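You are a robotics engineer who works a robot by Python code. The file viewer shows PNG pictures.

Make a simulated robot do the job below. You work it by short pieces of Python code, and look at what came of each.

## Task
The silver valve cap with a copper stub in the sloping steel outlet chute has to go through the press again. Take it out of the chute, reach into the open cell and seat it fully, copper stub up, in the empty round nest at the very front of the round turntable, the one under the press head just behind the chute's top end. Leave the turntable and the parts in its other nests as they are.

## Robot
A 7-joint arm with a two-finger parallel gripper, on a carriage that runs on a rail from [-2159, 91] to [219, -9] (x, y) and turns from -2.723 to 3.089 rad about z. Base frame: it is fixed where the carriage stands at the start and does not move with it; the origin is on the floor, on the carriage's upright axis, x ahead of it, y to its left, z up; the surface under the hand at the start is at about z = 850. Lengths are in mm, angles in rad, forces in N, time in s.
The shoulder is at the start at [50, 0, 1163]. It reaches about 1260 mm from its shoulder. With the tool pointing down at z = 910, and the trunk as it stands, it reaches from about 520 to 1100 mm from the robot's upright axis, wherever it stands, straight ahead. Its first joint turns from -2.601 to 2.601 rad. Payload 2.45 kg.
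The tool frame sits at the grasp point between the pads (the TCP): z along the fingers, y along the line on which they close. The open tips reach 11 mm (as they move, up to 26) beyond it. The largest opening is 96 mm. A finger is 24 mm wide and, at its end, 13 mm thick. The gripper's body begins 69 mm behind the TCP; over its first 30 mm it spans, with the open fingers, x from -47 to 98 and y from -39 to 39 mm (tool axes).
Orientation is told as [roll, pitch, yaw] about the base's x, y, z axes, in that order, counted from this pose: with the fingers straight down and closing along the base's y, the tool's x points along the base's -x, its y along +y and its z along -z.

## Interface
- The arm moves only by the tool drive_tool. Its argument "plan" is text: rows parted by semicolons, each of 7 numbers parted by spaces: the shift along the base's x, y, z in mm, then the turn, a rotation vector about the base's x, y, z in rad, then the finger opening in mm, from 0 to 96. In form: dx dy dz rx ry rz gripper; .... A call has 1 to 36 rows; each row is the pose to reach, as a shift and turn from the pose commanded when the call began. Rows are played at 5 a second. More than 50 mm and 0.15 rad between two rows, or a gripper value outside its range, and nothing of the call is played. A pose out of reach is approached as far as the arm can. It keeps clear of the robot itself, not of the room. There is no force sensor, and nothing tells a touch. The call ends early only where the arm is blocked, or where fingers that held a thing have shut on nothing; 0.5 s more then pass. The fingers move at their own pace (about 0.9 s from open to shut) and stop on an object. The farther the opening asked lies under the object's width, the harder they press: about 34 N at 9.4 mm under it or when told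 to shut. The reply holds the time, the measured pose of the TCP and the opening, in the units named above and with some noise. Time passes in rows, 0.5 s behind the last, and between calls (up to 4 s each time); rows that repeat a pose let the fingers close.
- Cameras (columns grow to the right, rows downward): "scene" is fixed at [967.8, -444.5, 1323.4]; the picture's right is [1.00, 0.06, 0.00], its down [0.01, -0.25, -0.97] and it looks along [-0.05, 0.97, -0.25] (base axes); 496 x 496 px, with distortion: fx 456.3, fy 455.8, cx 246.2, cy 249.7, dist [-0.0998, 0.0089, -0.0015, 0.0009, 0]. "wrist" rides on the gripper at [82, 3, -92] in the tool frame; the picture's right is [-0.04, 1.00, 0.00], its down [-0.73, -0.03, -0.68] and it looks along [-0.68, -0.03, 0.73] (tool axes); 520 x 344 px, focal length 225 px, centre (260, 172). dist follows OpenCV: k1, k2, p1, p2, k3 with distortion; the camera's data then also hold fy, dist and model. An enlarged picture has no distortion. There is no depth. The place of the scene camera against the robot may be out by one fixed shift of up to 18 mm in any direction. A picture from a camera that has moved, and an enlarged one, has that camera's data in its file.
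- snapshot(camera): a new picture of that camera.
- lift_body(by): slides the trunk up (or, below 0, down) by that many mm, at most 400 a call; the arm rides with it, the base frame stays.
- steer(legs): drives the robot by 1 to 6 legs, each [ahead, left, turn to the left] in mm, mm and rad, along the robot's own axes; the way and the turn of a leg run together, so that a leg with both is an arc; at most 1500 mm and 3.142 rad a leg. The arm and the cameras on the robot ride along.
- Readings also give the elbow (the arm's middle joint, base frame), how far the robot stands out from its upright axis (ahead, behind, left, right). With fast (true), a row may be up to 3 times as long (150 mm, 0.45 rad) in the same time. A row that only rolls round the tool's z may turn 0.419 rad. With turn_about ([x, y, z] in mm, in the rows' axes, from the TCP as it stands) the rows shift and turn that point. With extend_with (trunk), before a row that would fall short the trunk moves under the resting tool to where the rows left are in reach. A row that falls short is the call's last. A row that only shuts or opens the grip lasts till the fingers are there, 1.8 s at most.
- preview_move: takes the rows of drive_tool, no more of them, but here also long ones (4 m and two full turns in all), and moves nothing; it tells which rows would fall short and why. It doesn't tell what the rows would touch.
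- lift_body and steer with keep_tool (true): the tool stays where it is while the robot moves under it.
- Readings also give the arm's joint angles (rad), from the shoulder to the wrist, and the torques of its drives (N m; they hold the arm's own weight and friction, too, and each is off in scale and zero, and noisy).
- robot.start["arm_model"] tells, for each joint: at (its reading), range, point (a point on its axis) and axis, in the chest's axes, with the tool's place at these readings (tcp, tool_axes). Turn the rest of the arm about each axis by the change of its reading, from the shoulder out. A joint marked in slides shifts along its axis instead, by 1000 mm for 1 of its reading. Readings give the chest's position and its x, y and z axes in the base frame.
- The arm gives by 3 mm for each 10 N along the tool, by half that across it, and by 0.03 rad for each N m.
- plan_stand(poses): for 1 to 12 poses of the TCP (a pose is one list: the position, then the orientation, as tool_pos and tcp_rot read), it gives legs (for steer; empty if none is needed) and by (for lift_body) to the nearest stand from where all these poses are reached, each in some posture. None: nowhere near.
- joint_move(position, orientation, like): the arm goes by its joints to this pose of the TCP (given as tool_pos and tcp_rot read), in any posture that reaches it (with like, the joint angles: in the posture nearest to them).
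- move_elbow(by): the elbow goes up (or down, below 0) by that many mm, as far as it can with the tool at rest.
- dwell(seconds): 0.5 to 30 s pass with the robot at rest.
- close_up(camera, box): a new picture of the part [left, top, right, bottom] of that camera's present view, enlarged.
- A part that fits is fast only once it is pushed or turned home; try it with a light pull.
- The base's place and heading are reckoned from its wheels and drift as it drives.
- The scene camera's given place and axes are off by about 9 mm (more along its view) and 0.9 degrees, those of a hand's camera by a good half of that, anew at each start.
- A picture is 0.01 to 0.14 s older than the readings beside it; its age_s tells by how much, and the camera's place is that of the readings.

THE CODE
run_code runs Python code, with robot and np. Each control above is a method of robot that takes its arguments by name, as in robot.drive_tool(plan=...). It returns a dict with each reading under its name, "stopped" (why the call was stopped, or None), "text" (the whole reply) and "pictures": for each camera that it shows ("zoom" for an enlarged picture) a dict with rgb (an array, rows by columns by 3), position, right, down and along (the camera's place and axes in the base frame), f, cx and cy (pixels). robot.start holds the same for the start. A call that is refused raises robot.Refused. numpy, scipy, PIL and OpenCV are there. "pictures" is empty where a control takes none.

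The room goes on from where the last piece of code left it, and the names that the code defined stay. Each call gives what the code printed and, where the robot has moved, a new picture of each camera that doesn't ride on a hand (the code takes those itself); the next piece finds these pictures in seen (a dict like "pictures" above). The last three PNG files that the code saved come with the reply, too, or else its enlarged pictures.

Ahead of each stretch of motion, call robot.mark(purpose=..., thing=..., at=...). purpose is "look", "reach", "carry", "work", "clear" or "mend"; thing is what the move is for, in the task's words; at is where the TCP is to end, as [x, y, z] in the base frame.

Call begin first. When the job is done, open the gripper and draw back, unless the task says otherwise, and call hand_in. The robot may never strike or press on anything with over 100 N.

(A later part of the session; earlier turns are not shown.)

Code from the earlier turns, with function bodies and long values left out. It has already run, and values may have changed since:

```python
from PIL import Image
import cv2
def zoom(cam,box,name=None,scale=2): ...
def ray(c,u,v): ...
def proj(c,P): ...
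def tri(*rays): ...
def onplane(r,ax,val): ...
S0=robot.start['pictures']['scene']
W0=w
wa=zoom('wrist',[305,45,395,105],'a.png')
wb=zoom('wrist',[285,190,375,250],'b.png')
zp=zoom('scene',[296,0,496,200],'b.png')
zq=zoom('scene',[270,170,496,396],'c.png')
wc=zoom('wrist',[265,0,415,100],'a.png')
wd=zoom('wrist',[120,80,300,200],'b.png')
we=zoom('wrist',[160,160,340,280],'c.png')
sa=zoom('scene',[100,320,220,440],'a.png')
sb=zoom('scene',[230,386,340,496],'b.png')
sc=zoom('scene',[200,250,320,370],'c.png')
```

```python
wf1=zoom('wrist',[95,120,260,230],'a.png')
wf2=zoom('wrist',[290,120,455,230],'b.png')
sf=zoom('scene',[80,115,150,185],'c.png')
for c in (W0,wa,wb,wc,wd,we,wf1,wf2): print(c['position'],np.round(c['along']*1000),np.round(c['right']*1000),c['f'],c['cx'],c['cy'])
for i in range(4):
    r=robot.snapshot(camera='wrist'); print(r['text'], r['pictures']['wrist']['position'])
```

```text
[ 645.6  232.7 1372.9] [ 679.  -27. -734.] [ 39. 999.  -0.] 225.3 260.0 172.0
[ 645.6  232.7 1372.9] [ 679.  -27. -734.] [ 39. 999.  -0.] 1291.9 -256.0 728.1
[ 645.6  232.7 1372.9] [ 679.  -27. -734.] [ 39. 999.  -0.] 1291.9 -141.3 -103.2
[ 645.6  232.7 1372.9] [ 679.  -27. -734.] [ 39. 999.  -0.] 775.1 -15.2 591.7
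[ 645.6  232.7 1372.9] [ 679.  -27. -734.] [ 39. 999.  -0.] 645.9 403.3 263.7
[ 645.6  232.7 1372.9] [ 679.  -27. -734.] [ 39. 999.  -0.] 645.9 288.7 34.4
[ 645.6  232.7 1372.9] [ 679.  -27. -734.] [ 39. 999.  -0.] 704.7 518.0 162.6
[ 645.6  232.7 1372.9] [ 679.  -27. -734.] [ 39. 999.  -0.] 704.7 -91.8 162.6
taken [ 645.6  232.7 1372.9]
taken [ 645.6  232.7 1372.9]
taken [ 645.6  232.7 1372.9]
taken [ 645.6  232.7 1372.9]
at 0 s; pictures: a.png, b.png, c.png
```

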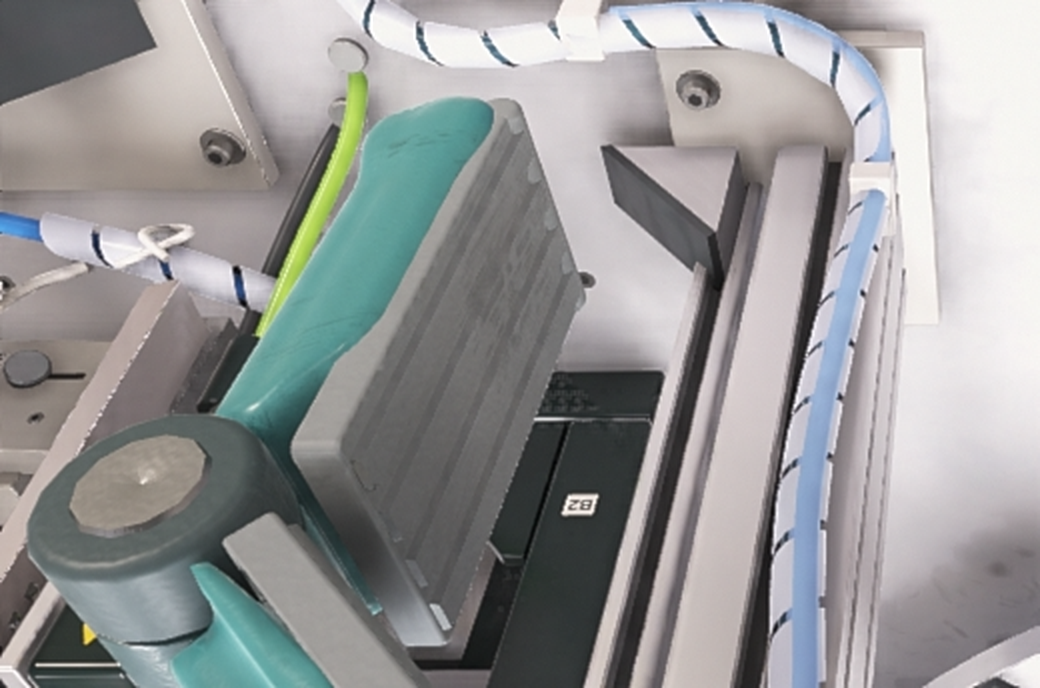

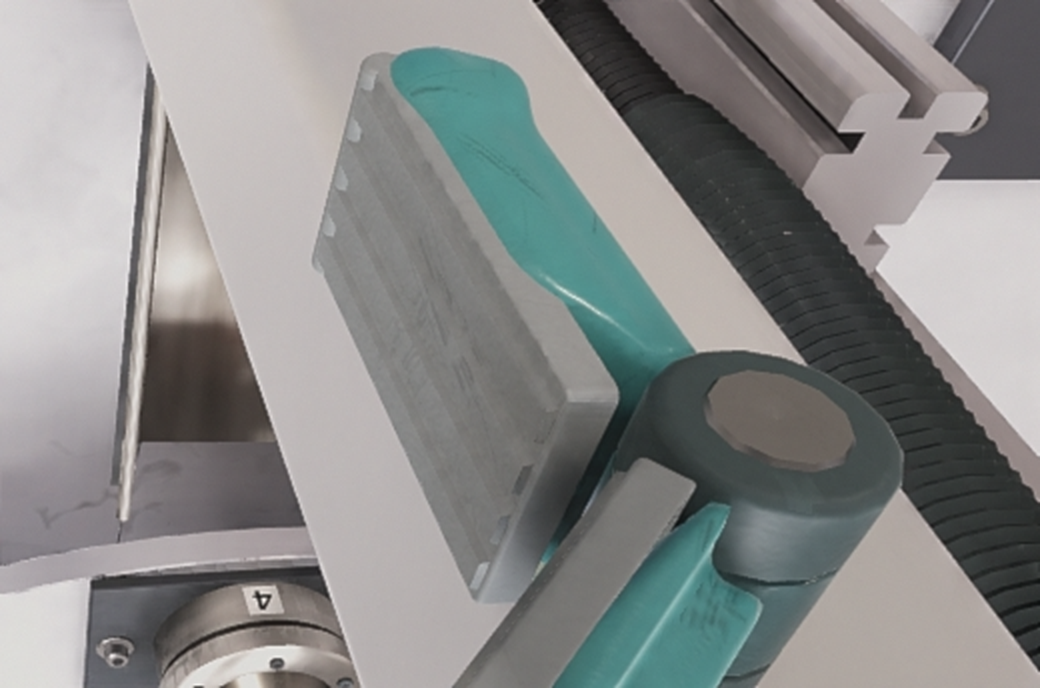

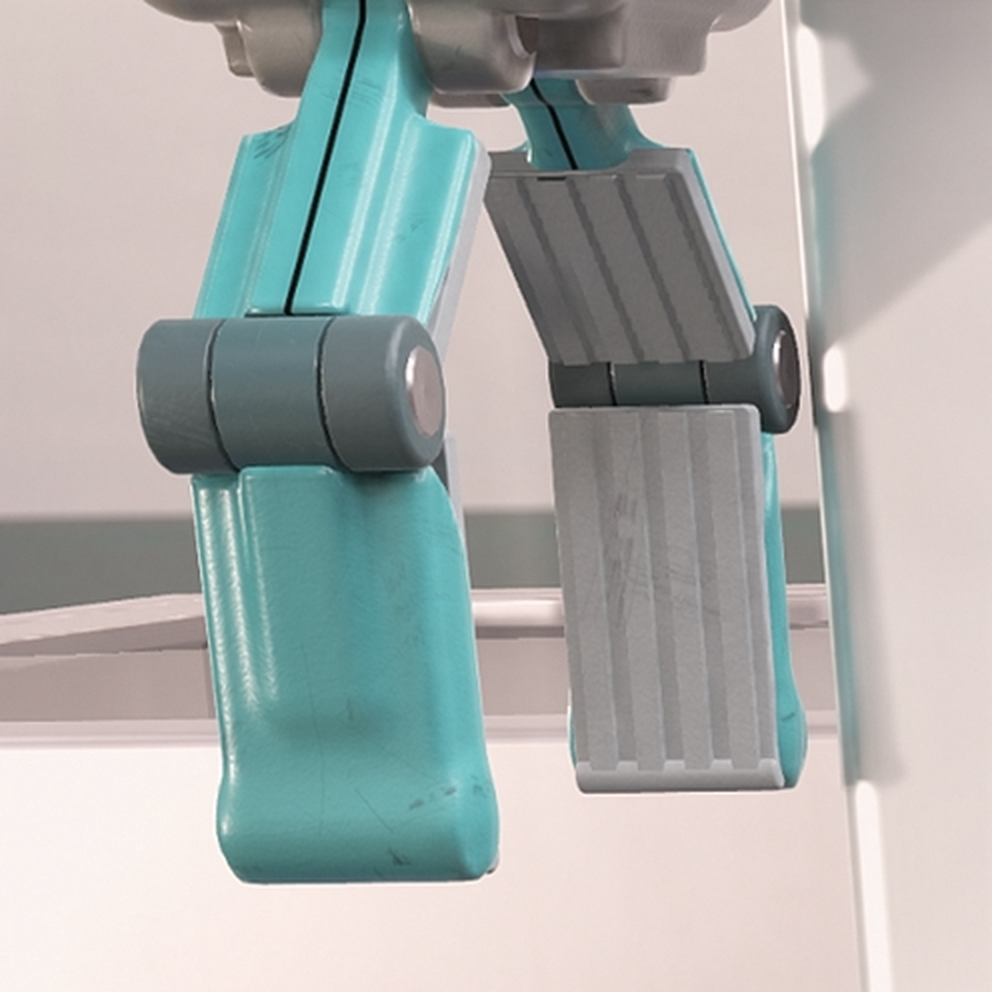

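```python
from scipy.spatial.transform import Rotation as Rot
from scipy.optimize import least_squares
R0=np.diag([-1.,1,-1])
def Rtool(rpy): return Rot.from_euler('xyz',rpy).as_matrix()@R0
def rpy_of(R): return Rot.from_matrix(R@R0).as_euler('xyz')
def camR(c):
    M=np.array([c['right'],c['down'],c['along']]).T; U,_,V=np.linalg.svd(M); return U@V
Rt=Rtool([0,0,0]); 
print(Rt.T@(W0['position']-np.array([725.4,226.8,1280.5])), Rt.T@(W0['position']-np.array([726.5,227.7,1280.5])))
print(Rt.T@camR(W0)*1000)
```

```text
[ 79.8   5.9 -92.4] [ 80.9   5.  -92.4]
[[ -39.19 -733.19 -678.9 ]
 [ 999.23  -28.5   -26.91]
 [   0.39 -679.43  733.74]]
at 0 s; pictures: none, as the robot has not moved
```

```python
MOUNT_R=Rt.T@camR(W0); MOUNT_t=np.array([82,3,-92.])
views={0:dict(p=np.array([726.0,227.4,1280.8]),R=Rtool([0,0,0]))}
OBS=[]  # (kind, view, cam, u, v, name, sigma_px_of_the_zoom)
def ob(kind,view,c,name,u,v,s=2,sig=1.5): OBS.append((kind,view,c,u/s,v/s,name,sig/s))
# world points
ob('s',0,sa,'stub',871,52); ob('w',0,wa,'stub',601,416)
ob('s',0,zq,'nest',645,514); ob('w',0,wb,'nest',553,535)
ob('s',0,zq,'bolt4',690,660); ob('w',0,wb,'bolt4',269,407)
ob('s',0,sa,'hole1',802,635); ob('w',0,wc,'hole1',159,466)
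ob('s',0,zq,'pc4',589,695,sig=3); ob('w',0,wb,'pc4',221,262,sig=3)
ob('s',0,sb,'colbolt',492,765); ob('w',0,wd,'colbolt',495,319)
ob('s',0,sa,'kink1R',423,283,sig=3); ob('w',0,wc,'kink1R',456,101,sig=3)
ob('s',0,sb,'colpl',390,420,sig=4); ob('w',0,wd,'colpl',703,272,sig=3)
ob('s',0,zq,'scrA',556,540); ob('w',0,wb,'scrA',562,416)
ob('s',0,zq,'scrB',625,566); ob('w',0,wb,'scrB',417,466)
ob('s',0,zq,'scrC',713,565); ob('w',0,wb,'scrC',402,548)
ob('s',0,sa,'brk',338,635,sig=4); ob('w',0,wc,'brk',173,50,sig=4)
# tool points: name = ('T', function of shape params)
TP=[]
def tob(kind,view,c,fn,u,v,sig=3): OBS.append((kind,view,c,u/2,v/2,fn,sig/2))
# shape q: g (groove pitch), ztip, zroot, xp, yp, zp
for i,(u,v) in enumerate([(517,124),(535,173),(552,217),(568,263)]): tob('w',0,wf1,lambda q,i=i:[(1.5-i)*q[0],-48.3,q[1]],u,v,4)
for i,(u,v) in enumerate([(367,79),(354,131),(341,181),(329,226)]): tob('w',0,wf2,lambda q,i=i:[(1.5-i)*q[0],48.3,q[1]],u,v,4)
for i,(u,v) in [(2,(416,574)),(3,(438,618))]: tob('w',0,wf1,lambda q,i=i:[(1.5-i)*q[0],-48.3,q[2]],u,v,4)
for i,(u,v) in enumerate([(543,430),(522,480),(500,530),(480,576)]): tob('w',0,wf2,lambda q,i=i:[(1.5-i)*q[0],48.3,q[2]],u,v,4)
for i,(u,v) in enumerate([(603,768),(653,768),(697,768),(748,768)]): tob('s',0,sf,lambda q,i=i:[(1.5-i)*q[0],48.3,q[1]],u,v,5)
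for i,(u,v) in enumerate([(583,410),(628,410),(676,410),(722,410)]): tob('s',0,sf,lambda q,i=i:[(1.5-i)*q[0],48.3,q[2]],u,v,5)
tob('w',0,wf1,lambda q:[q[3],-q[4],q[5]],141,483); tob('w',0,wf2,lambda q:[q[3],q[4],q[5]],780,419)
tob('s',0,sf,lambda q:[-q[3],-q[4],q[5]],425,391); tob('s',0,sf,lambda q:[-q[3],q[4],q[5]],786,368)
EXTRA=[]
def cam_of(kind,view,c,sol):
    if kind=='s':
        R=Rot.from_rotvec(sol['s'][3:]).as_matrix()@camR(c); p=c['position']+sol['s'][:3]
    else:
        Pv,Rv=sol['V'][view]
        R=Rv@Rot.from_rotvec(sol['w'][3:]).as_matrix()@MOUNT_R; p=Pv+Rv@(MOUNT_t+sol['w'][:3])
    d=dict(c); d.update(position=p,right=R[:,0],down=R[:,1],along=R[:,2]); return d
def BA(verbose=True):
    names=sorted({o[5] for o in OBS if isinstance(o[5],str)}); vs=sorted(views)
    q0=np.array([5,9,-28,14,60,-35.])
    def unpack(x):
        sol=dict(s=x[:6],w=x[6:12],q=x[12:18]); k=18; sol['V']={}; sol['dv']=x[18:18+6*len(vs)].reshape(-1,6)
        for v in vs:
            sol['V'][v]=(views[v]['p']+x[k:k+3],Rot.from_rotvec(x[k+3:k+6]).as_matrix()@views[v]['R']); k+=6
        sol['P']={n:x[k+3*i:k+3*i+3] for i,n in enumerate(names)}; return sol
    x0=np.zeros(18+6*len(vs)+3*len(names)); x0[12:18]=q0; s0=unpack(x0)
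    for i,n in enumerate(names):
        rs=[ray(cam_of(o[0],o[1],o[2],s0),o[3],o[4]) for o in OBS if o[5]==n]
        x0[18+6*len(vs)+3*i:][:3]=tri(*rs)[0] if len(rs)>1 else onplane(rs[0],2,850)
    def res(x,show=False):
        sol=unpack(x); r=[]
        for kind,view,c,u,v,n,sg in OBS:
            cc=cam_of(kind,view,c,sol)
            P=sol['P'][n] if isinstance(n,str) else sol['V'][view][0]+sol['V'][view][1]@np.array(n(sol['q']))
            e=(proj(cc,P)-[u,v])/sg; r+=list(e)
            if show and np.abs(e).max()>2: print('  big',kind,view,n if isinstance(n,str) else 'tool',e)
        r+=list(sol['s'][:3]/11)+list(sol['s'][3:]/0.011)+list(sol['w'][:3]/3.5)+list(sol['w'][3:]/0.007)
        r+=list((sol['q']-q0)/[1,1.5,10,5,10,10])
        r+=list((sol['dv']/[.6,.6,.6,.0012,.0012,.0012]).ravel())
        for f in EXTRA: r+=list(np.atleast_1d(f(sol)))
        return np.array(r)
    o=least_squares(res,x0,x_scale='jac',loss='soft_l1',f_scale=2.5); sol=unpack(o.x); res(o.x,True)
    sd=np.sqrt(np.diag(np.linalg.pinv(o.jac.T@o.jac)))
    if verbose:
        print('cost',o.cost,'n',len(o.fun)-len(x0)); print('scene',sol['s'][:3],sol['s'][3:]*1000,'wrist',sol['w'][:3],sol['w'][3:]*1000,'sd',sd[6:9],sd[9:12]*1000,'q',sol['q'])
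        for i,n in enumerate(names): print(n,sol['P'][n],sd[18+6*len(vs)+3*i:][:3])
    return sol
EXTRA.append(lambda s:[(s['P']['scrA'][2]-s['P']['scrB'][2])/.3,(s['P']['scrC'][2]-s['P']['scrB'][2])/.3])
# vertical lines: plane normal must be horizontal
def vline(kind,view,c,a,b,s,sig=0.003,axis=np.array([0,0,1.])):
    def f(sol):
        cc=cam_of(kind,view,c,sol); n=np.cross(ray(cc,a[0]/s,a[1]/s)[1],ray(cc,b[0]/s,b[1]/s)[1]); return n@axis/np.linalg.norm(n)/sig
    return f
VL=[vline('s',0,S0,(489,2),(552,1180),3),vline('s',0,S0,(393,2),(474,1190),3),vline('s',0,zq,(175,2),(156,988),2),vline('s',0,zq,(502,2),(461,768),2),
    vline('w',0,W0,(1560-702,1032-880),(1560-503,1032-300),3,0.004),vline('w',0,wc,(283,196),(650,686),2,0.004)]
EXTRA+=VL
sol=BA(); print([float(f(sol)) for f in VL])
```

```text
big s 0 nest [-0.96  2.35]
cost 29.59612600363959 n 72
scene [-12.63   2.74  -1.21] [ 4.34 16.27 -1.82] wrist [-1.52 -1.66 -4.98] [-6.8  -1.74  3.61] sd [0.23 0.47 1.45] [2.36 1.99 2.84] q [  5.54   9.9  -31.89  12.46  60.19 -35.63]
bolt4 [1254.28  356.33  975.16] [2.9  2.53 2.64]
brk [709.39 285.83 851.16] [1.16 1.64 3.06]
colbolt [973.13  74.38 874.78] [1.83 1.74 2.97]
colpl [957.59 171.25 865.6 ] [1.76 2.   3.09]
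hole1 [818.24 286.02 853.15] [1.11 1.49 2.85]
kink1R [716.1  351.43 907.01] [1.05 1.54 2.7 ]
nest [1251.94  422.53 1018.35] [2.91 2.68 2.54]
pc4 [1205.92  340.92  962.99] [2.97 2.5  2.92]
scrA [1212.02  420.19 1008.06] [2.63 2.57 2.47]
scrB [1233.23  386.8  1008.01] [2.73 2.5  2.47]
scrC [1272.77  388.36 1008.01] [2.94 2.61 2.48]
stub [819.99 411.04 942.78] [1.06 1.68 2.45]
[-0.2623811868191349, -0.25697592431462435, -0.0010819973285125777, -2.409539117444998, 1.338116634763004, 0.634226023788662]
at 0 s; pictures: none, as the robot has not moved
```

```python
def C(kind,c,view=0): return cam_of(kind,view,c,sol)
def sp(c,u,v,ax,val,s=2): return onplane(ray(C('s',c),u/s,v/s),ax,val)
def wp(c,u,v,ax,val,s=2,view=0): return onplane(ray(C('w',c,view),u/s,v/s),ax,val)
print('post base w',wp(wc,158,195,2,850),wp(wc,147,340,2,850),wp(wc,283,196,2,850))
print('post base s',sp(sa,492,684,2,850),sp(sa,668,690,2,850),sp(sa,700,620,2,850))
print('post high s', sp(S0,393,2,1,280,3),sp(S0,489,2,1,320,3))
print('table edge',wp(W0,10,112,2,850),wp(W0,1030,108,2,850))
print('col base',wp(wd,568,366,2,866),wp(wd,615,366,2,866),wp(wd,688,480,2,866),wp(wd,719,524,2,866),wp(wd,460,275,2,866),wp(wd,703,272,2,866))
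print('clip',tri(ray(C('s',sb),498/2,200/2),ray(C('w',wd),636/2,394/2)))
for y in (110,150,160,170): print('col right edge y',y,sp(zq,461,768,1,y),sp(zq,400,768,1,y),sp(zq,160,768,1,y), 'top',sp(zp,460,363,1,y))
print('col left edge in wrist at x=1130',wp(we,418,565,0,1130),wp(we,457,20,0,1100))
print('cable',[ (sp(S0,u,v,1,135,3)) for u,v in [(868,1100),(866,900),(885,600),(885,300),(847,260)]])
print('cable w',wp(we,400,130,0,985),wp(we,378,560,0,990))
print('hose top',tri(ray(C('s',S0),765/3,522/3),ray(C('w',W0),972/2,494/2)))
print('short post top',tri(ray(C('s',sc),320/2,118/2),ray(C('w',wf2),862/2,95/2)))
for y in (350,365,380,420): print('head y',y,sp(zq,523,312,1,y),sp(zq,815,314,1,y),sp(zp,505,343,1,y),sp(zp,880,332,1,y))
print('head bottom far',[sp(zq,488,280,2,z) for z in (1100,1110,1120)])
print('chute R wall',[sp(c,u,v,1,351) for c,u,v in [(sa,45,490),(sa,423,283),(sa,690,228),(sc,327,710),(sc,720,580),(sc,890,520)]])
print('chute R wall top end',wp(wb,282,150,1,351),wp(we,860,247,1,351))
print('chute L kink',wp(wc,908,101,0,712),wp(wc,908,101,0,716))
for y in (445,450,455,460): print('chute L wall',y,[sp(c,u,v,1,y) for c,u,v in [(sa,210,273),(sa,680,58),(sc,375,517),(sc,720,398)]], wp(wc,908,101,1,y),wp(wc,773,686,1,y),'floor',wp(wc,794,78,1,y),wp(wc,665,686,1,y))
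print('stub axis',sp(sa,871,52,1,411),sp(sa,906,160,1,411))
```

```text
post base w [743.98 283.26 850.  ] [782.32 281.4  850.  ] [745.84 319.8  850.  ]
post base s [749.54 269.15 850.  ] [790.17 268.03 850.  ] [792.18 296.16 850.  ]
post high s [ 745.91  280.   1524.02] [ 785.95  320.   1532.4 ]
table edge [ 768.31 -320.77  850.  ] [813.44 778.17 850.  ]
col base [1007.64  101.37  866.  ] [1008.73  124.04  866.  ] [1082.82  151.64  866.  ] [1114.75  165.02  866.  ] [954.91  60.74 866.  ] [958.55 171.6  866.  ]
clip (array([976.68, 143.96, 930.77]), [0.9925142654130025, 0.9925142654130269])
col right edge y 110 [1095.48  110.   1045.84] [1076.78  110.   1045.63] [1002.5   110.   1044.79] top [1093.73  110.   1395.3 ]
col right edge y 150 [1105.66  150.   1025.8 ] [1085.59  150.   1025.58] [1005.93  150.   1024.68] top [1103.78  150.   1400.6 ]
col right edge y 160 [1108.2   160.   1020.79] [1087.8   160.   1020.56] [1006.79  160.   1019.66] top [1106.29  160.   1401.93]
col right edge y 170 [1110.74  170.   1015.79] [1090.    170.   1015.55] [1007.65  170.   1014.63] top [1108.8   170.   1403.25]
col left edge in wrist at x=1130 [1130.    147.05 1137.86] [1100.    147.55  844.66]
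cable [array([ 979.44,  135.  , 1005.08]), array([ 977.49,  135.  , 1105.02]), array([ 984.51,  135.  , 1239.7 ]), array([ 983.72,  135.  , 1361.89]), array([ 968.42,  135.  , 1377.75])]
cable w [ 985.    150.66 1041.25] [ 990.    159.24 1205.46]
hose top (array([ 919.81,  502.09, 1239.  ]), [2.7853592102583016, 2.7853592102575973])
short post top (array([ 881.75,  517.19, 1043.53]), [0.505764614693134, 0.5057646146933472])
head y 350 [1170.46  350.   1134.54] [1289.8  350.  1133.3] [1168.94  350.   1433.23] [1295.24  350.   1433.72]
head y 365 [1174.54  365.   1130.99] [1296.14  365.   1129.72] [1172.99  365.   1435.33] [1301.68  365.   1435.83]
head y 380 [1178.61  380.   1127.43] [1302.47  380.   1126.14] [1177.04  380.   1437.43] [1308.13  380.   1437.94]
head y 420 [1189.49  420.   1117.95] [1319.38  420.   1116.6 ] [1187.84  420.   1443.04] [1325.31  420.   1443.58]
head bottom far [array([1210.8 ,  569.98, 1100.  ]), array([1199.29,  524.44, 1110.  ]), array([1187.79,  478.91, 1120.  ])]
chute R wall [array([615.4 , 351.  , 848.73]), array([715.92, 351.  , 907.11]), array([783.04, 351.  , 922.65]), array([893.51, 351.  , 949.55]), array([983.93, 351.  , 982.54]), array([1022.18,  351.  ,  997.42])]
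chute R wall top end [1155.44  351.    965.75] [1154.78  351.    966.3 ]
chute L kink [712.   436.56 965.01] [716.  449.1 940.1]
chute L wall 445 [array([628.12, 445.  , 860.21]), array([762.47, 445.  , 925.33]), array([899.53, 445.  , 958.92]), array([987.03, 445.  , 991.5 ])] [714.69 445.   948.24] [845.18 445.   972.19] floor [718.45 445.   885.17] [875.56 445.   907.17]
chute L wall 450 [array([626.27, 450.  , 857.6 ]), array([761.38, 450.  , 923.09]), array([899.21, 450.  , 956.87]), array([987.21, 450.  , 989.64])] [716.29 450.   938.31] [849.79 450.   962.81] floor [720.13 450.   873.78] [880.87 450.   896.29]
chute L wall 455 [array([624.43, 455.  , 855.  ]), array([760.29, 455.  , 920.86]), array([898.9 , 455.  , 954.82]), array([987.39, 455.  , 987.78])] [717.88 455.   928.38] [854.4  455.   953.44] floor [721.81 455.   862.4 ] [886.18 455.   885.41]
chute L wall 460 [array([622.59, 460.  , 852.39]), array([759.21, 460.  , 918.62]), array([898.59, 460.  , 952.78]), array([987.57, 460.  , 985.91])] [719.48 460.   918.45] [859.01 460.   944.06] floor [723.49 460.   851.01] [891.49 460.   874.53]
stub axis [819.75 411.   942.62] [827.75 411.   912.38]
at 0 s; pictures: none, as the robot has not moved
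```

```python
sg=zoom('scene',[30,0,160,130],'a.png')
sh=zoom('scene',[0,0,110,110],'b.png')
si=zoom('scene',[375,205,458,288],'c.png')
```

```text
at 0 s; pictures: a.png, b.png, c.png
```

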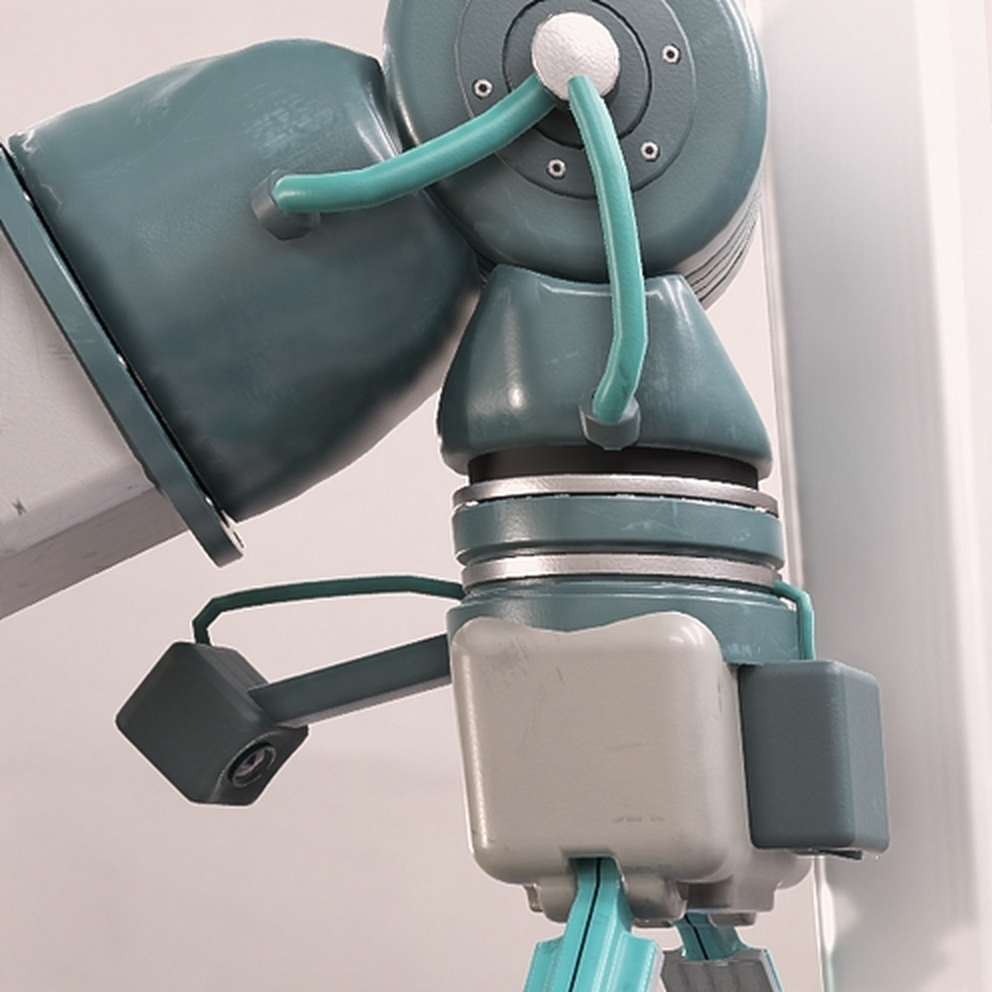

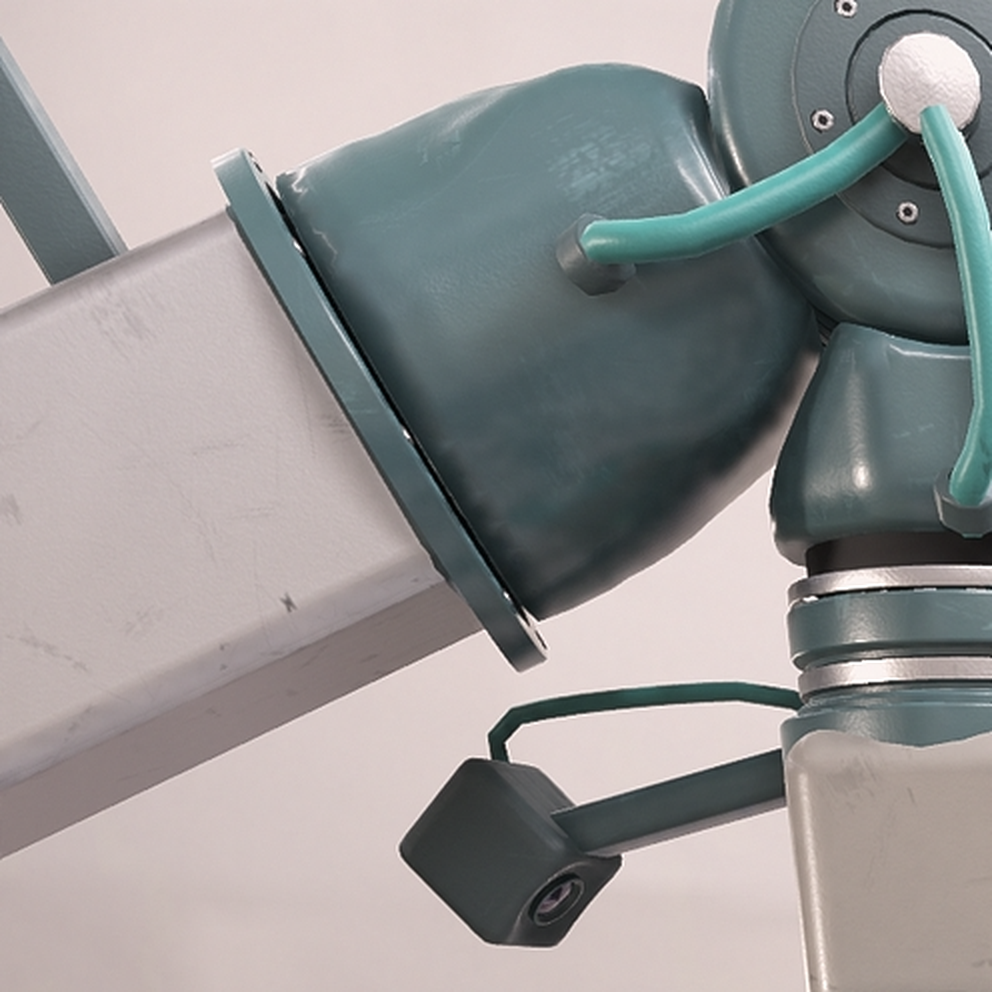

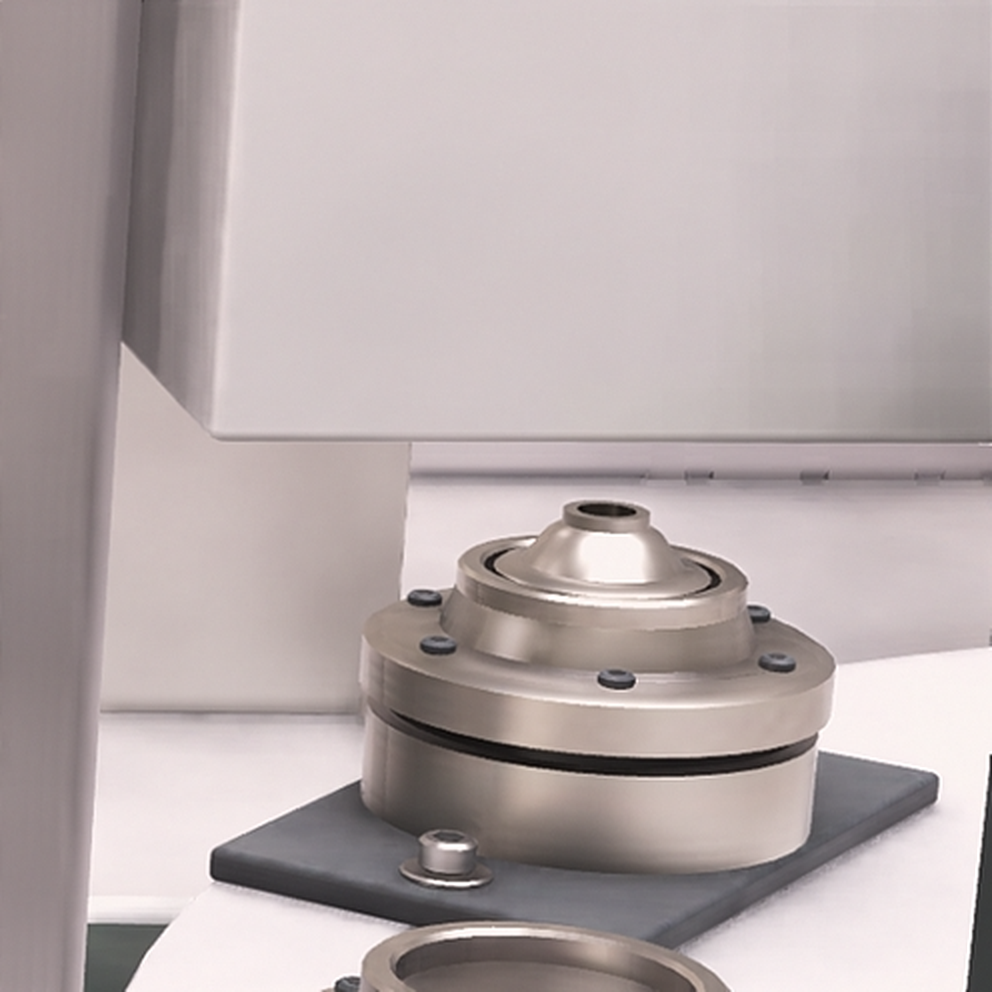

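```python
Pv,Rv=sol['V'][0]
def tl(c,u,v,ty): return Rv.T@(sp(c,u,v,1,Pv[1]+ty)-Pv)
for n,u,v,ty in [('cam outer',116,720,-10),('cam front',192,803,-10),('cam back',178,643,-10),('box front outer near',845,851,-20),('box front outer far',888,850,20),('box back',838,662,-20),('body -x',728,875,-39),('body +x',470,870,-39),('body back',452,625,-39),('flange+',452,520,0),('flange-',783,540,0),('wrist +',383,50,-30),('wrist -',769,100,-10),('wrist knob',575,55,-55)]:
    print(n,tl(sg,u,v,ty))
# forearm
d=np.array([0.8584,0.2888,0.4239]); sh0=np.array([50,0,1163.8])
for n,u,v in [('flange top',228,152),('flange bot',530,670),('tube top',10,308),('tube bot far',10,852),('tube bot near',10,778),('housing top',285,175),('housing bot',545,617),('thing',5,100),('thing2',90,265)]:
    o,r=ray(C('s',sh),u/2,v/2); nn=np.cross(r,d); nn/=np.linalg.norm(nn); P=tri((o,r),(sh0,d))[0]; print(n,round(float((o-sh0)@nn),1),round(float((P-sh0)@d)))
# nest sizes
zt=sol['P']['nest'][2]
def circ(P):
    P=np.array(P); A=np.c_[2*P[:,:2],np.ones(len(P))]; s=np.linalg.lstsq(A,(P[:,:2]**2).sum(1),rcond=None)[0]; r=np.sqrt(s[2]+s[0]**2+s[1]**2); return s[:2],round(float(r),2),np.linalg.norm(P[:,:2]-s[:2],axis=1)-r
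print('nest inner',circ([wp(wb,u,v,2,zt) for u,v in [(456,553),(470,524),(510,497),(560,486),(610,489),(640,505),(648,528),(630,560),(590,583),(540,592),(490,587),(465,573)]]))
print('cap',circ([wp(wa,u,v,2,897) for u,v in [(404,332),(430,295),(470,268),(520,257),(570,268),(605,295),(624,340),(590,465),(545,500)]]))
print('stub',circ([wp(wa,u,v,2,942.7) for u,v in [(563,420),(603,375),(638,410),(598,457),(575,389),(627,440)]]))
for y in (300,325,350,375): print('white box',y,sp(zp,553,335,1,y),sp(zp,935,315,1,y))
```

```text
cam outer [ 104.84   -9.92 -105.55]
cam front [ 91.12  -9.93 -89.29]
cam back [  90.1    -9.92 -119.93]
box front outer near [-45.67 -19.96 -77.08]
box front outer far [-43.58  20.05 -79.27]
box back [ -46.9   -19.93 -112.51]
body -x [-27.72 -38.96 -72.01]
body +x [ 23.19 -38.95 -73.81]
body back [  22.02  -38.92 -118.63]
flange+ [  35.45    0.09 -143.2 ]
flange- [ -31.83    0.08 -137.94]
wrist + [  28.04  -29.86 -220.35]
wrist - [ -38.28   -9.87 -215.12]
wrist knob [ -16.83  -54.87 -211.56]
flange top -39.7 684
flange bot 44.0 683
tube top -32.8 642
tube bot far 35.7 594
tube bot near 25.9 601
housing top -33.9 690
housing bot 37.8 690
thing -57.3 659
thing2 -33.6 656
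nest inner (array([1253.73,  422.55]), 25.28, array([-0.66, -0.89,  0.47,  0.64,  0.62, -0.16, -1.02, -0.56,  0.61,
        0.53,  0.43, -0.09]))
cap (array([834.16, 409.68]), 24.16, array([-1.39,  0.35,  0.95,  0.65, -0.11, -0.47, -0.81,  0.65,  0.08]))
stub (array([820.19, 410.98]), 6.74, array([-0.67,  0.23, -0.57,  0.31,  0.38,  0.25]))
white box 300 [1170.57  300.   1428.27] [1290.38  300.   1431.34]
white box 325 [1177.83  325.   1431.84] [1301.68  325.   1435.02]
white box 350 [1185.09  350.   1435.42] [1312.98  350.   1438.7 ]
white box 375 [1192.35  375.   1438.99] [1324.27  375.   1442.38]
at 0 s; pictures: none, as the robot has not moved
```

```python
YAWM=-0.041
RM=Rot.from_rotvec([0,0,YAWM]).as_matrix()
ENV={}
def mbox(name,corner,size,R=RM): ENV[name]=(np.array(corner,float)+R@np.array(size,float)/2,np.abs(np.array(size,float))/2,R)
def Rsl(a): return RM@Rot.from_rotvec([0,-a,0]).as_matrix()
mbox('post',[744,281,850],[42,41,1200]); mbox('column',[1003,95,850],[110,58,600]); mbox('cable',[966,100,880],[40,62,570])
mbox('table',[715,-400,700],[900,1400,153]); mbox('hose',[896,480,850],[46,46,600]); mbox('shortpost',[880,515,850],[50,45,196])
mbox('head',[1168,350,1128],[140,150,500])
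mbox('nestbody',[1203,377,950],[94,94,58]); mbox('nestring',[1220,393,1000],[62,62,18.5]); mbox('turntable',[1195,320,935],[400,200,28])
for nm,p,L,a in [('c0',[615,355,850],118,np.radians(30)),('c1',[716,351,908],184,np.radians(14.2)),('c2',[893,344,954],215,np.radians(21))]:
    R=Rsl(a); p=np.array(p,float)
    mbox(nm+'R',p+R@[0,-4,0],[L,7,-46],R); mbox(nm+'L',p+R@[0,108,0],[L,7,-46],R); mbox(nm+'F',p+R@[0,0,-38],[L,112,-8],R)
def boxpts(lo,hi,st=8):
    g=[np.linspace(l,h,max(2,int(abs(h-l)/st)+1)) for l,h in zip(lo,hi)]; P=np.array(np.meshgrid(*g)).reshape(3,-1).T
    return P[(np.isclose(P,lo)|np.isclose(P,hi)).any(1)]
def cyl(r,z0,z1,st=10): return np.array([[r*np.cos(a),r*np.sin(a),z] for z in np.arange(z0,z1+1,st) for a in np.linspace(0,2*np.pi,24,endpoint=False)])
def tipz(wd_):  # tip's reach beyond the TCP as the opening changes (parallel linkage)
    return 26-15*((max(wd_,12)-12)/84)**2
def handpts(wd_):
    tz=tipz(wd_); h=wd_/2; P={}
    P['finger']=np.vstack([boxpts([-12,s*h,tz-44],[12,s*(h+13),tz],4) for s in(1,-1)]+[boxpts([-14,s*h,tz-55],[14,s*(h+21),tz-37],4) for s in(1,-1)]+[boxpts([-12,s*5,-70],[12,s*max(h+19,34),tz-50],4) for s in(1,-1)])
    P['body']=np.vstack([boxpts([-26,-39,-120],[26,39,-69],5),boxpts([-16,-30,-70],[16,30,-62],5),cyl(35,-200,-120)]); P['box']=boxpts([-47,-22,-114],[-25,22,-76],4)
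    P['cam']=np.vstack([boxpts([74,-12,-121],[106,15,-88],5),boxpts([26,-6,-130],[80,6,-100])]); return P
def sdist(P,b):
    c,h,R=b; q=np.abs((P-c)@R)-h; return np.linalg.norm(np.maximum(q,0),axis=1)+np.minimum(q.max(1),0)
def armpts(p,R,sh):
    W=p-R[:,2]*216.6; d=W-sh; L=np.linalg.norm(d); d/=L; a=np.cross([0,0,1],d); a/=np.linalg.norm(a); F=np.array([a,np.cross(d,a),d]).T
    ax=np.cross(d,R[:,2]); ax/=np.linalg.norm(ax); G=np.array([d,np.cross(ax,d),ax]).T
    e=(L-460)/2
    return dict(wrist=W+np.vstack([cyl(37,-45,45),cyl(10,-62,62)])@G.T,arm=sh+np.vstack([boxpts([-38,-38,L-110-e],[38,38,L-35],12),boxpts([-42,-42,350],[42,42,L-110-e],14)])@F.T)
def clear(p,R,wd_,sh,extra=None,n=4):
    P={k:p+v@R.T for k,v in handpts(wd_).items()}; P.update(armpts(p,R,sh))
    if extra is not None: P['cap']=p+extra@R.T
    o=sorted((round(float(sdist(v,b).min()),1),k,e) for k,v in P.items() for e,b in ENV.items()); return o[:n]
def Ryp(yaw,down):  # degrees; camera under the hand
    return Rot.from_rotvec([0,0,np.radians(yaw)]).as_matrix()@Rot.from_rotvec([0,-np.radians(90-down),0]).as_matrix()@R0
def ik(p,R,sh):
    W=p-R[:,2]*216.6; d=W-sh; L=np.linalg.norm(d); d/=L; a=np.cross([0,0,1],d); a/=np.linalg.norm(a); up=np.cross(d,a); z=R[:,2]
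    return round(L),round(float(np.arccos(d@z)),2),round(float(np.arctan2(z@a,-z@up)),2)
from scipy.interpolate import PchipInterpolator
from scipy.spatial.transform import RotationSpline, Slerp
def path(wps,n,ts=None,ease=True):
    ts=np.linspace(0,1,len(wps)) if ts is None else np.array(ts,float)
    u=np.arange(1,n+1)/n
    if ease: u=0.35*u+0.65*(u*u*(3-2*u))
    Wc=PchipInterpolator(ts,[w_[0]-w_[1][:,2]*PIV for w_ in wps])(u); Rs=RotationSpline(ts,Rot.from_matrix([w_[1] for w_ in wps]))(u).as_matrix(); g=np.interp(u,ts,[w_[2] for w_ in wps])
    return [(Wc[i]+Rs[i][:,2]*PIV,Rs[i],g[i]) for i in range(n)]
PIV=216.6
def plan_txt(P,p0,Rr):
    return '; '.join(' '.join(f'{x:.2f}' for x in p-p0)+' '+' '.join(f'{x:.4f}' for x in Rot.from_matrix(R@Rr.T).as_rotvec())+f' {g:.1f}' for p,R,g in P)
def check(P,p0,Rr,sh,extra=None,n=3):
    lp,lR=p0,Rr
    for p,R,g in P:
        print(p.round(0),round(g),'step',round(np.linalg.norm(p-lp)),round(Rot.from_matrix(R@lR.T).magnitude(),3),ik(p,R,sh),clear(p,R,g,sh,extra,n)); lp,lR=p,R
cp,cR=np.array([726.2,227.5,1281.]),R0.copy(); SH=np.array([50,0,1163.8])
R1=Ryp(55,62); p1=np.array([665,145,1330])+R1[:,2]*216.6
P1=path([(cp,cR,96),(p1,R1,34)],12)
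print(clear(cp,cR,96,SH)); check(P1,cp,cR,SH)
for s in range(0,161,20):
    dd=RM@[s,0,0]; print(s,clear(p1+dd,R1,34,SH+dd))
print(robot.preview_move(plan=plan_txt(P1,cp,cR))['text'])
for z in (780,820): print('bin',z,sp(S0,270,1415,2,z,3),sp(S0,430,1140,2,z,3),sp(S0,120,1125,2,z,3))
```

```text
[(-1.0, 'wrist', 'post'), (3.9, 'finger', 'post'), (14.2, 'body', 'post'), (30.3, 'box', 'post')]
[ 728.  226. 1274.] 93 step 7 0.045 (782, 1.98, 0.0) [(2.6, 'wrist', 'post'), (5.0, 'finger', 'post'), (15.2, 'body', 'post')]
[ 730.  225. 1263.] 89 step 11 0.069 (772, 1.94, 0.01) [(7.2, 'finger', 'post'), (8.7, 'wrist', 'post'), (16.7, 'body', 'post')]
[ 732.  223. 1250.] 84 step 13 0.088 (760, 1.89, 0.03) [(8.8, 'finger', 'post'), (17.1, 'wrist', 'post'), (18.5, 'body', 'post')]
[ 734.  222. 1235.] 78 step 15 0.103 (747, 1.83, 0.05) [(11.2, 'finger', 'post'), (20.8, 'body', 'post'), (26.9, 'wrist', 'post')]
[ 736.  221. 1220.] 72 step 16 0.112 (732, 1.76, 0.07) [(14.5, 'finger', 'post'), (24.4, 'body', 'post'), (31.3, 'box', 'post')]
[ 736.  222. 1204.] 65 step 16 0.117 (717, 1.7, 0.11) [(18.0, 'finger', 'post'), (29.6, 'body', 'post'), (31.5, 'box', 'post')]
[ 736.  222. 1189.] 58 step 15 0.117 (702, 1.64, 0.14) [(21.6, 'finger', 'post'), (31.9, 'box', 'post'), (36.1, 'body', 'post')]
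[ 734.  224. 1175.] 52 step 14 0.112 (689, 1.58, 0.19) [(25.1, 'finger', 'post'), (33.1, 'box', 'post'), (43.6, 'body', 'post')]
[ 731.  225. 1162.] 46 step 13 0.103 (676, 1.53, 0.23) [(28.1, 'finger', 'post'), (36.6, 'box', 'post'), (51.2, 'body', 'post')]
[ 728.  226. 1152.] 41 step 11 0.088 (666, 1.5, 0.27) [(30.3, 'finger', 'post'), (41.5, 'box', 'post'), (57.4, 'body', 'post')]
[ 725.  228. 1144.] 37 step 9 0.069 (658, 1.47, 0.3) [(31.9, 'finger', 'post'), (46.2, 'box', 'post'), (61.8, 'body', 'post')]
[ 723.  228. 1139.] 34 step 6 0.045 (653, 1.46, 0.32) [(32.9, 'finger', 'post'), (49.2, 'box', 'post'), (64.5, 'body', 'post')]
0 [(32.9, 'finger', 'post'), (49.2, 'box', 'post'), (64.5, 'body', 'post'), (100.7, 'wrist', 'post')]
20 [(21.9, 'finger', 'post'), (39.3, 'box', 'post'), (53.7, 'body', 'post'), (91.1, 'wrist', 'post')]
40 [(18.5, 'finger', 'post'), (36.7, 'box', 'post'), (43.6, 'body', 'post'), (84.9, 'wrist', 'post')]
60 [(18.5, 'finger', 'post'), (36.7, 'box', 'post'), (40.4, 'body', 'post'), (82.5, 'wrist', 'post')]
80 [(19.6, 'finger', 'post'), (37.0, 'box', 'post'), (40.4, 'body', 'post'), (82.3, 'wrist', 'post')]
100 [(29.5, 'finger', 'post'), (40.4, 'body', 'post'), (43.9, 'box', 'post'), (82.3, 'wrist', 'post')]
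120 [(41.4, 'finger', 'post'), (45.8, 'body', 'post'), (57.4, 'box', 'post'), (82.9, 'wrist', 'post')]
140 [(57.8, 'finger', 'post'), (58.0, 'body', 'post'), (73.8, 'box', 'post'), (83.1, 'finger', 'cable')]
160 [(65.9, 'body', 'cable'), (66.2, 'finger', 'cable'), (73.7, 'body', 'post'), (74.6, 'finger', 'post')]
every row is in reach
bin 780 [649.37 166.47 780.  ] [660.21 470.57 780.  ] [404.82 476.25 780.  ]
bin 820 [671.93 121.6  820.  ] [681.97 403.26 820.  ] [445.43 408.53 820.  ]
at 0 s; pictures: scene
```

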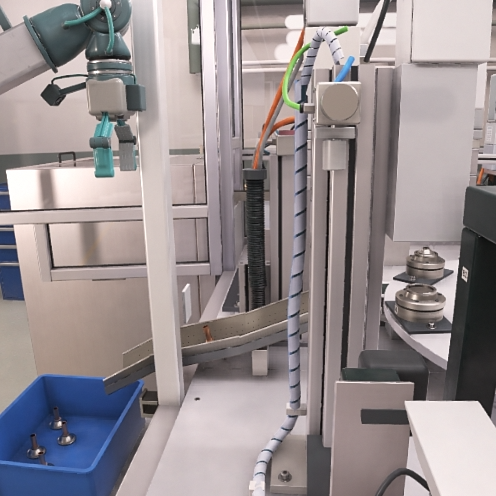

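```python
R1=Ryp(55,62); p1=np.array([665,136,1325])+R1[:,2]*216.6
Rm=Ryp(10,86); pm=np.array([700,190,1465])+Rm[:,2]*216.6
P1=path([(cp,cR,96),(pm,Rm,68),(p1,R1,34)],12,ts=[0,.28,1])
check(P1,cp,cR,SH,n=2)
LOG=[]
def go(P,**k):
    global cp,cR
    r=robot.drive_tool(plan=plan_txt(P,cp,cR),**k); LOG.append(r); print(r['text'])
    if r['stopped'] is None: cp,cR=P[-1][0].copy(),P[-1][1].copy()
    else: print('STOPPED',r['stopped'])
    print('commanded',cp,np.round(rpy_of(cR)*1000)); return r
assert min(clear(p,R,g,SH)[0][0] for p,R,g in P1)>3
robot.mark(purpose='reach',thing='silver valve cap in the outlet chute',at=[float(x) for x in p1])
r1=go(P1)
W1=robot.snapshot(camera='wrist')['pictures']['wrist']
def show(c,name,s=2): Image.fromarray(c['rgb']).resize((c['rgb'].shape[1]*s,c['rgb'].shape[0]*s),Image.LANCZOS).save(name)
show(W1,'a.png')
def tcp_from_cam(c):
    R=camR(c)@MOUNT_R.T; return c['position']-R@MOUNT_t,R
print(tcp_from_cam(W1)[0],rpy_of(tcp_from_cam(W1)[1])*1000)
```

```text
[ 724.  221. 1277.] 92 step 8 0.027 (780, 2.0, -0.0) [(5.7, 'wrist', 'post'), (7.9, 'finger', 'post')]
[ 720.  212. 1270.] 85 step 12 0.04 (769, 1.98, -0.01) [(15.0, 'finger', 'post'), (17.0, 'wrist', 'post')]
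[ 717.  201. 1261.] 77 step 15 0.053 (755, 1.96, -0.01) [(28.5, 'finger', 'post'), (30.5, 'wrist', 'post')]
[ 715.  192. 1248.] 68 step 15 0.071 (740, 1.92, -0.01) [(41.8, 'finger', 'post'), (43.7, 'wrist', 'post')]
[ 716.  187. 1233.] 63 step 16 0.099 (725, 1.86, 0.01) [(50.1, 'finger', 'post'), (55.8, 'body', 'post')]
[ 718.  187. 1217.] 58 step 16 0.124 (710, 1.79, 0.04) [(55.6, 'finger', 'post'), (60.6, 'body', 'post')]
[ 721.  189. 1200.] 52 step 17 0.139 (695, 1.71, 0.09) [(55.6, 'finger', 'post'), (61.7, 'box', 'post')]
[ 723.  195. 1184.] 47 step 18 0.141 (681, 1.64, 0.15) [(52.6, 'finger', 'post'), (59.3, 'box', 'post')]
[ 724.  202. 1168.] 43 step 17 0.131 (669, 1.57, 0.2) [(48.8, 'finger', 'post'), (57.3, 'box', 'post')]
[ 724.  210. 1154.] 39 step 16 0.111 (660, 1.52, 0.26) [(45.5, 'finger', 'post'), (56.4, 'box', 'post')]
[ 724.  215. 1142.] 36 step 13 0.084 (654, 1.48, 0.3) [(42.5, 'finger', 'post'), (56.4, 'box', 'post')]
[ 723.  219. 1134.] 34 step 9 0.053 (650, 1.45, 0.33) [(40.1, 'finger', 'post'), (56.6, 'box', 'post')]
t: 3.0
tool_pos: [723.8, 219.9, 1132.8]
tcp_rot: [0.003, -0.491, 0.954]
width: 33.8
joint angles: [-0.218, 1.82, 0.072, 0.12, 0.325, -1.454, -0.714]
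joint torques: [0.7, 20.75, 11.28, 9.76, 0.24, 1.0, 0.29]
elbow: [571.3, 115.5, 1301.3]
joints allow a turn about the tool's z of: [3.665, -2.269]
trunk travel left (down, up): [-668.0, 42.0]
robot x, y, heading: [-1.2, 0.2, 0.002]
stands out: [762.0, 2374.0, 328.0, 219.0]
chest position: [-0.0, -0.6, 1163.8]
chest axes: [[1.0, 0.0, -0.0001], [0.0, 1.0, 0.0], [0.0001, 0.0, 1.0]]
commanded [ 723.33  219.3  1133.75] [   0. -489.  960.]
[ 724.51  219.95 1133.68] [   3.64 -486.28  953.69]
at 3 s; pictures: scene, a.png
```

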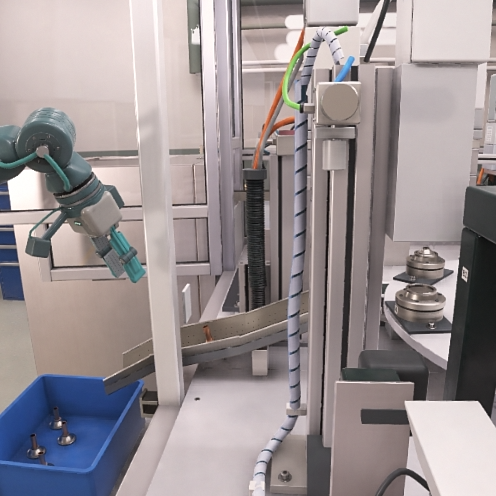

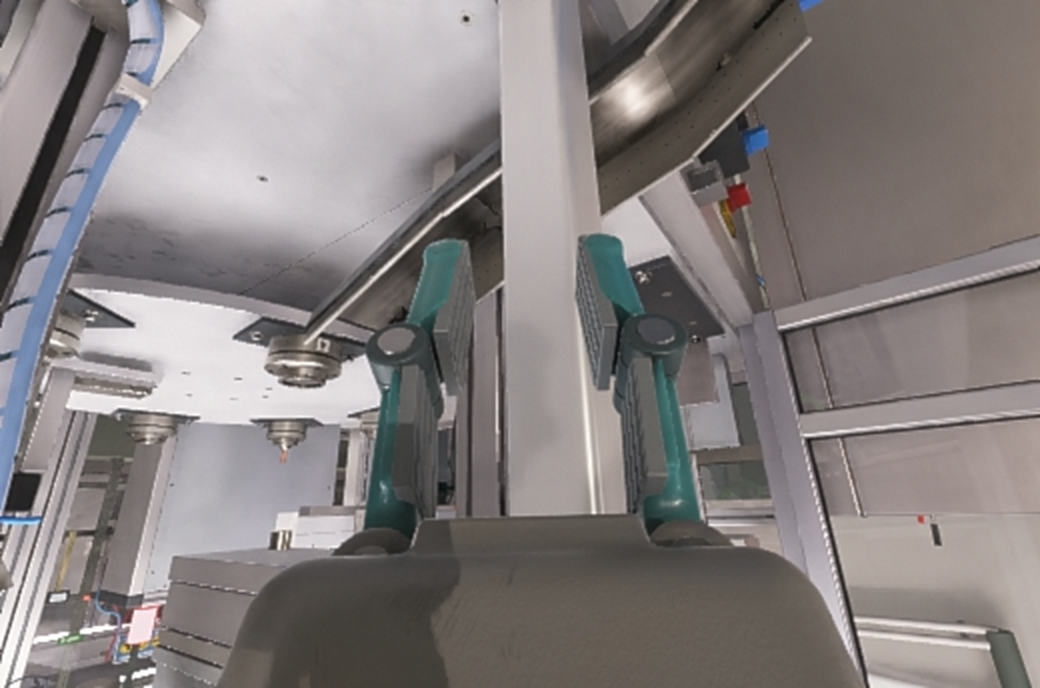

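```python
def addview(i,r,c):
    pc,Rc=tcp_from_cam(c); p=(pc+np.array(r['tool_pos']))/2; R=Rot.from_matrix([Rc,Rtool(r['tcp_rot'])]).mean().as_matrix(); views[i]=dict(p=p,R=R)
addview(1,r1,W1); sol['V'][1]=(views[1]['p'],views[1]['R'])
S1=seen['scene']
w1a=zoom('wrist',[40,200,250,340],'a.png'); w1b=zoom('wrist',[105,145,195,205],'b.png')
def overlay(c,cc,name,s=3,names=None,flip=False):
    im=cv2.resize(c['rgb'],None,fx=s,fy=s,interpolation=cv2.INTER_CUBIC).copy()
    for n,(ce,h,R) in ENV.items():
        if names and n not in names: continue
        sg_=np.array([[a,b,d] for a in(-1,1) for b in(-1,1) for d in(-1,1)]); V=ce+(sg_*h)@R.T
        for i in range(8):
            for j in range(i):
                if np.abs(sg_[i]-sg_[j]).sum()==2:
                    L=np.linspace(V[i],V[j],40); L=L[(L-cc['position'])@cc['along']>30]
                    if len(L)>1: cv2.polylines(im,[np.clip(proj(cc,L)*s,-1e4,1e4).astype(np.int32)],False,(255,0,0),1)
    Image.fromarray(im[::-1,::-1] if flip else im).save(name)
overlay(W1,C('w',W1,1),'c.png',flip=True)
```

```text
at 3 s; pictures: a.png, b.png, c.png
```

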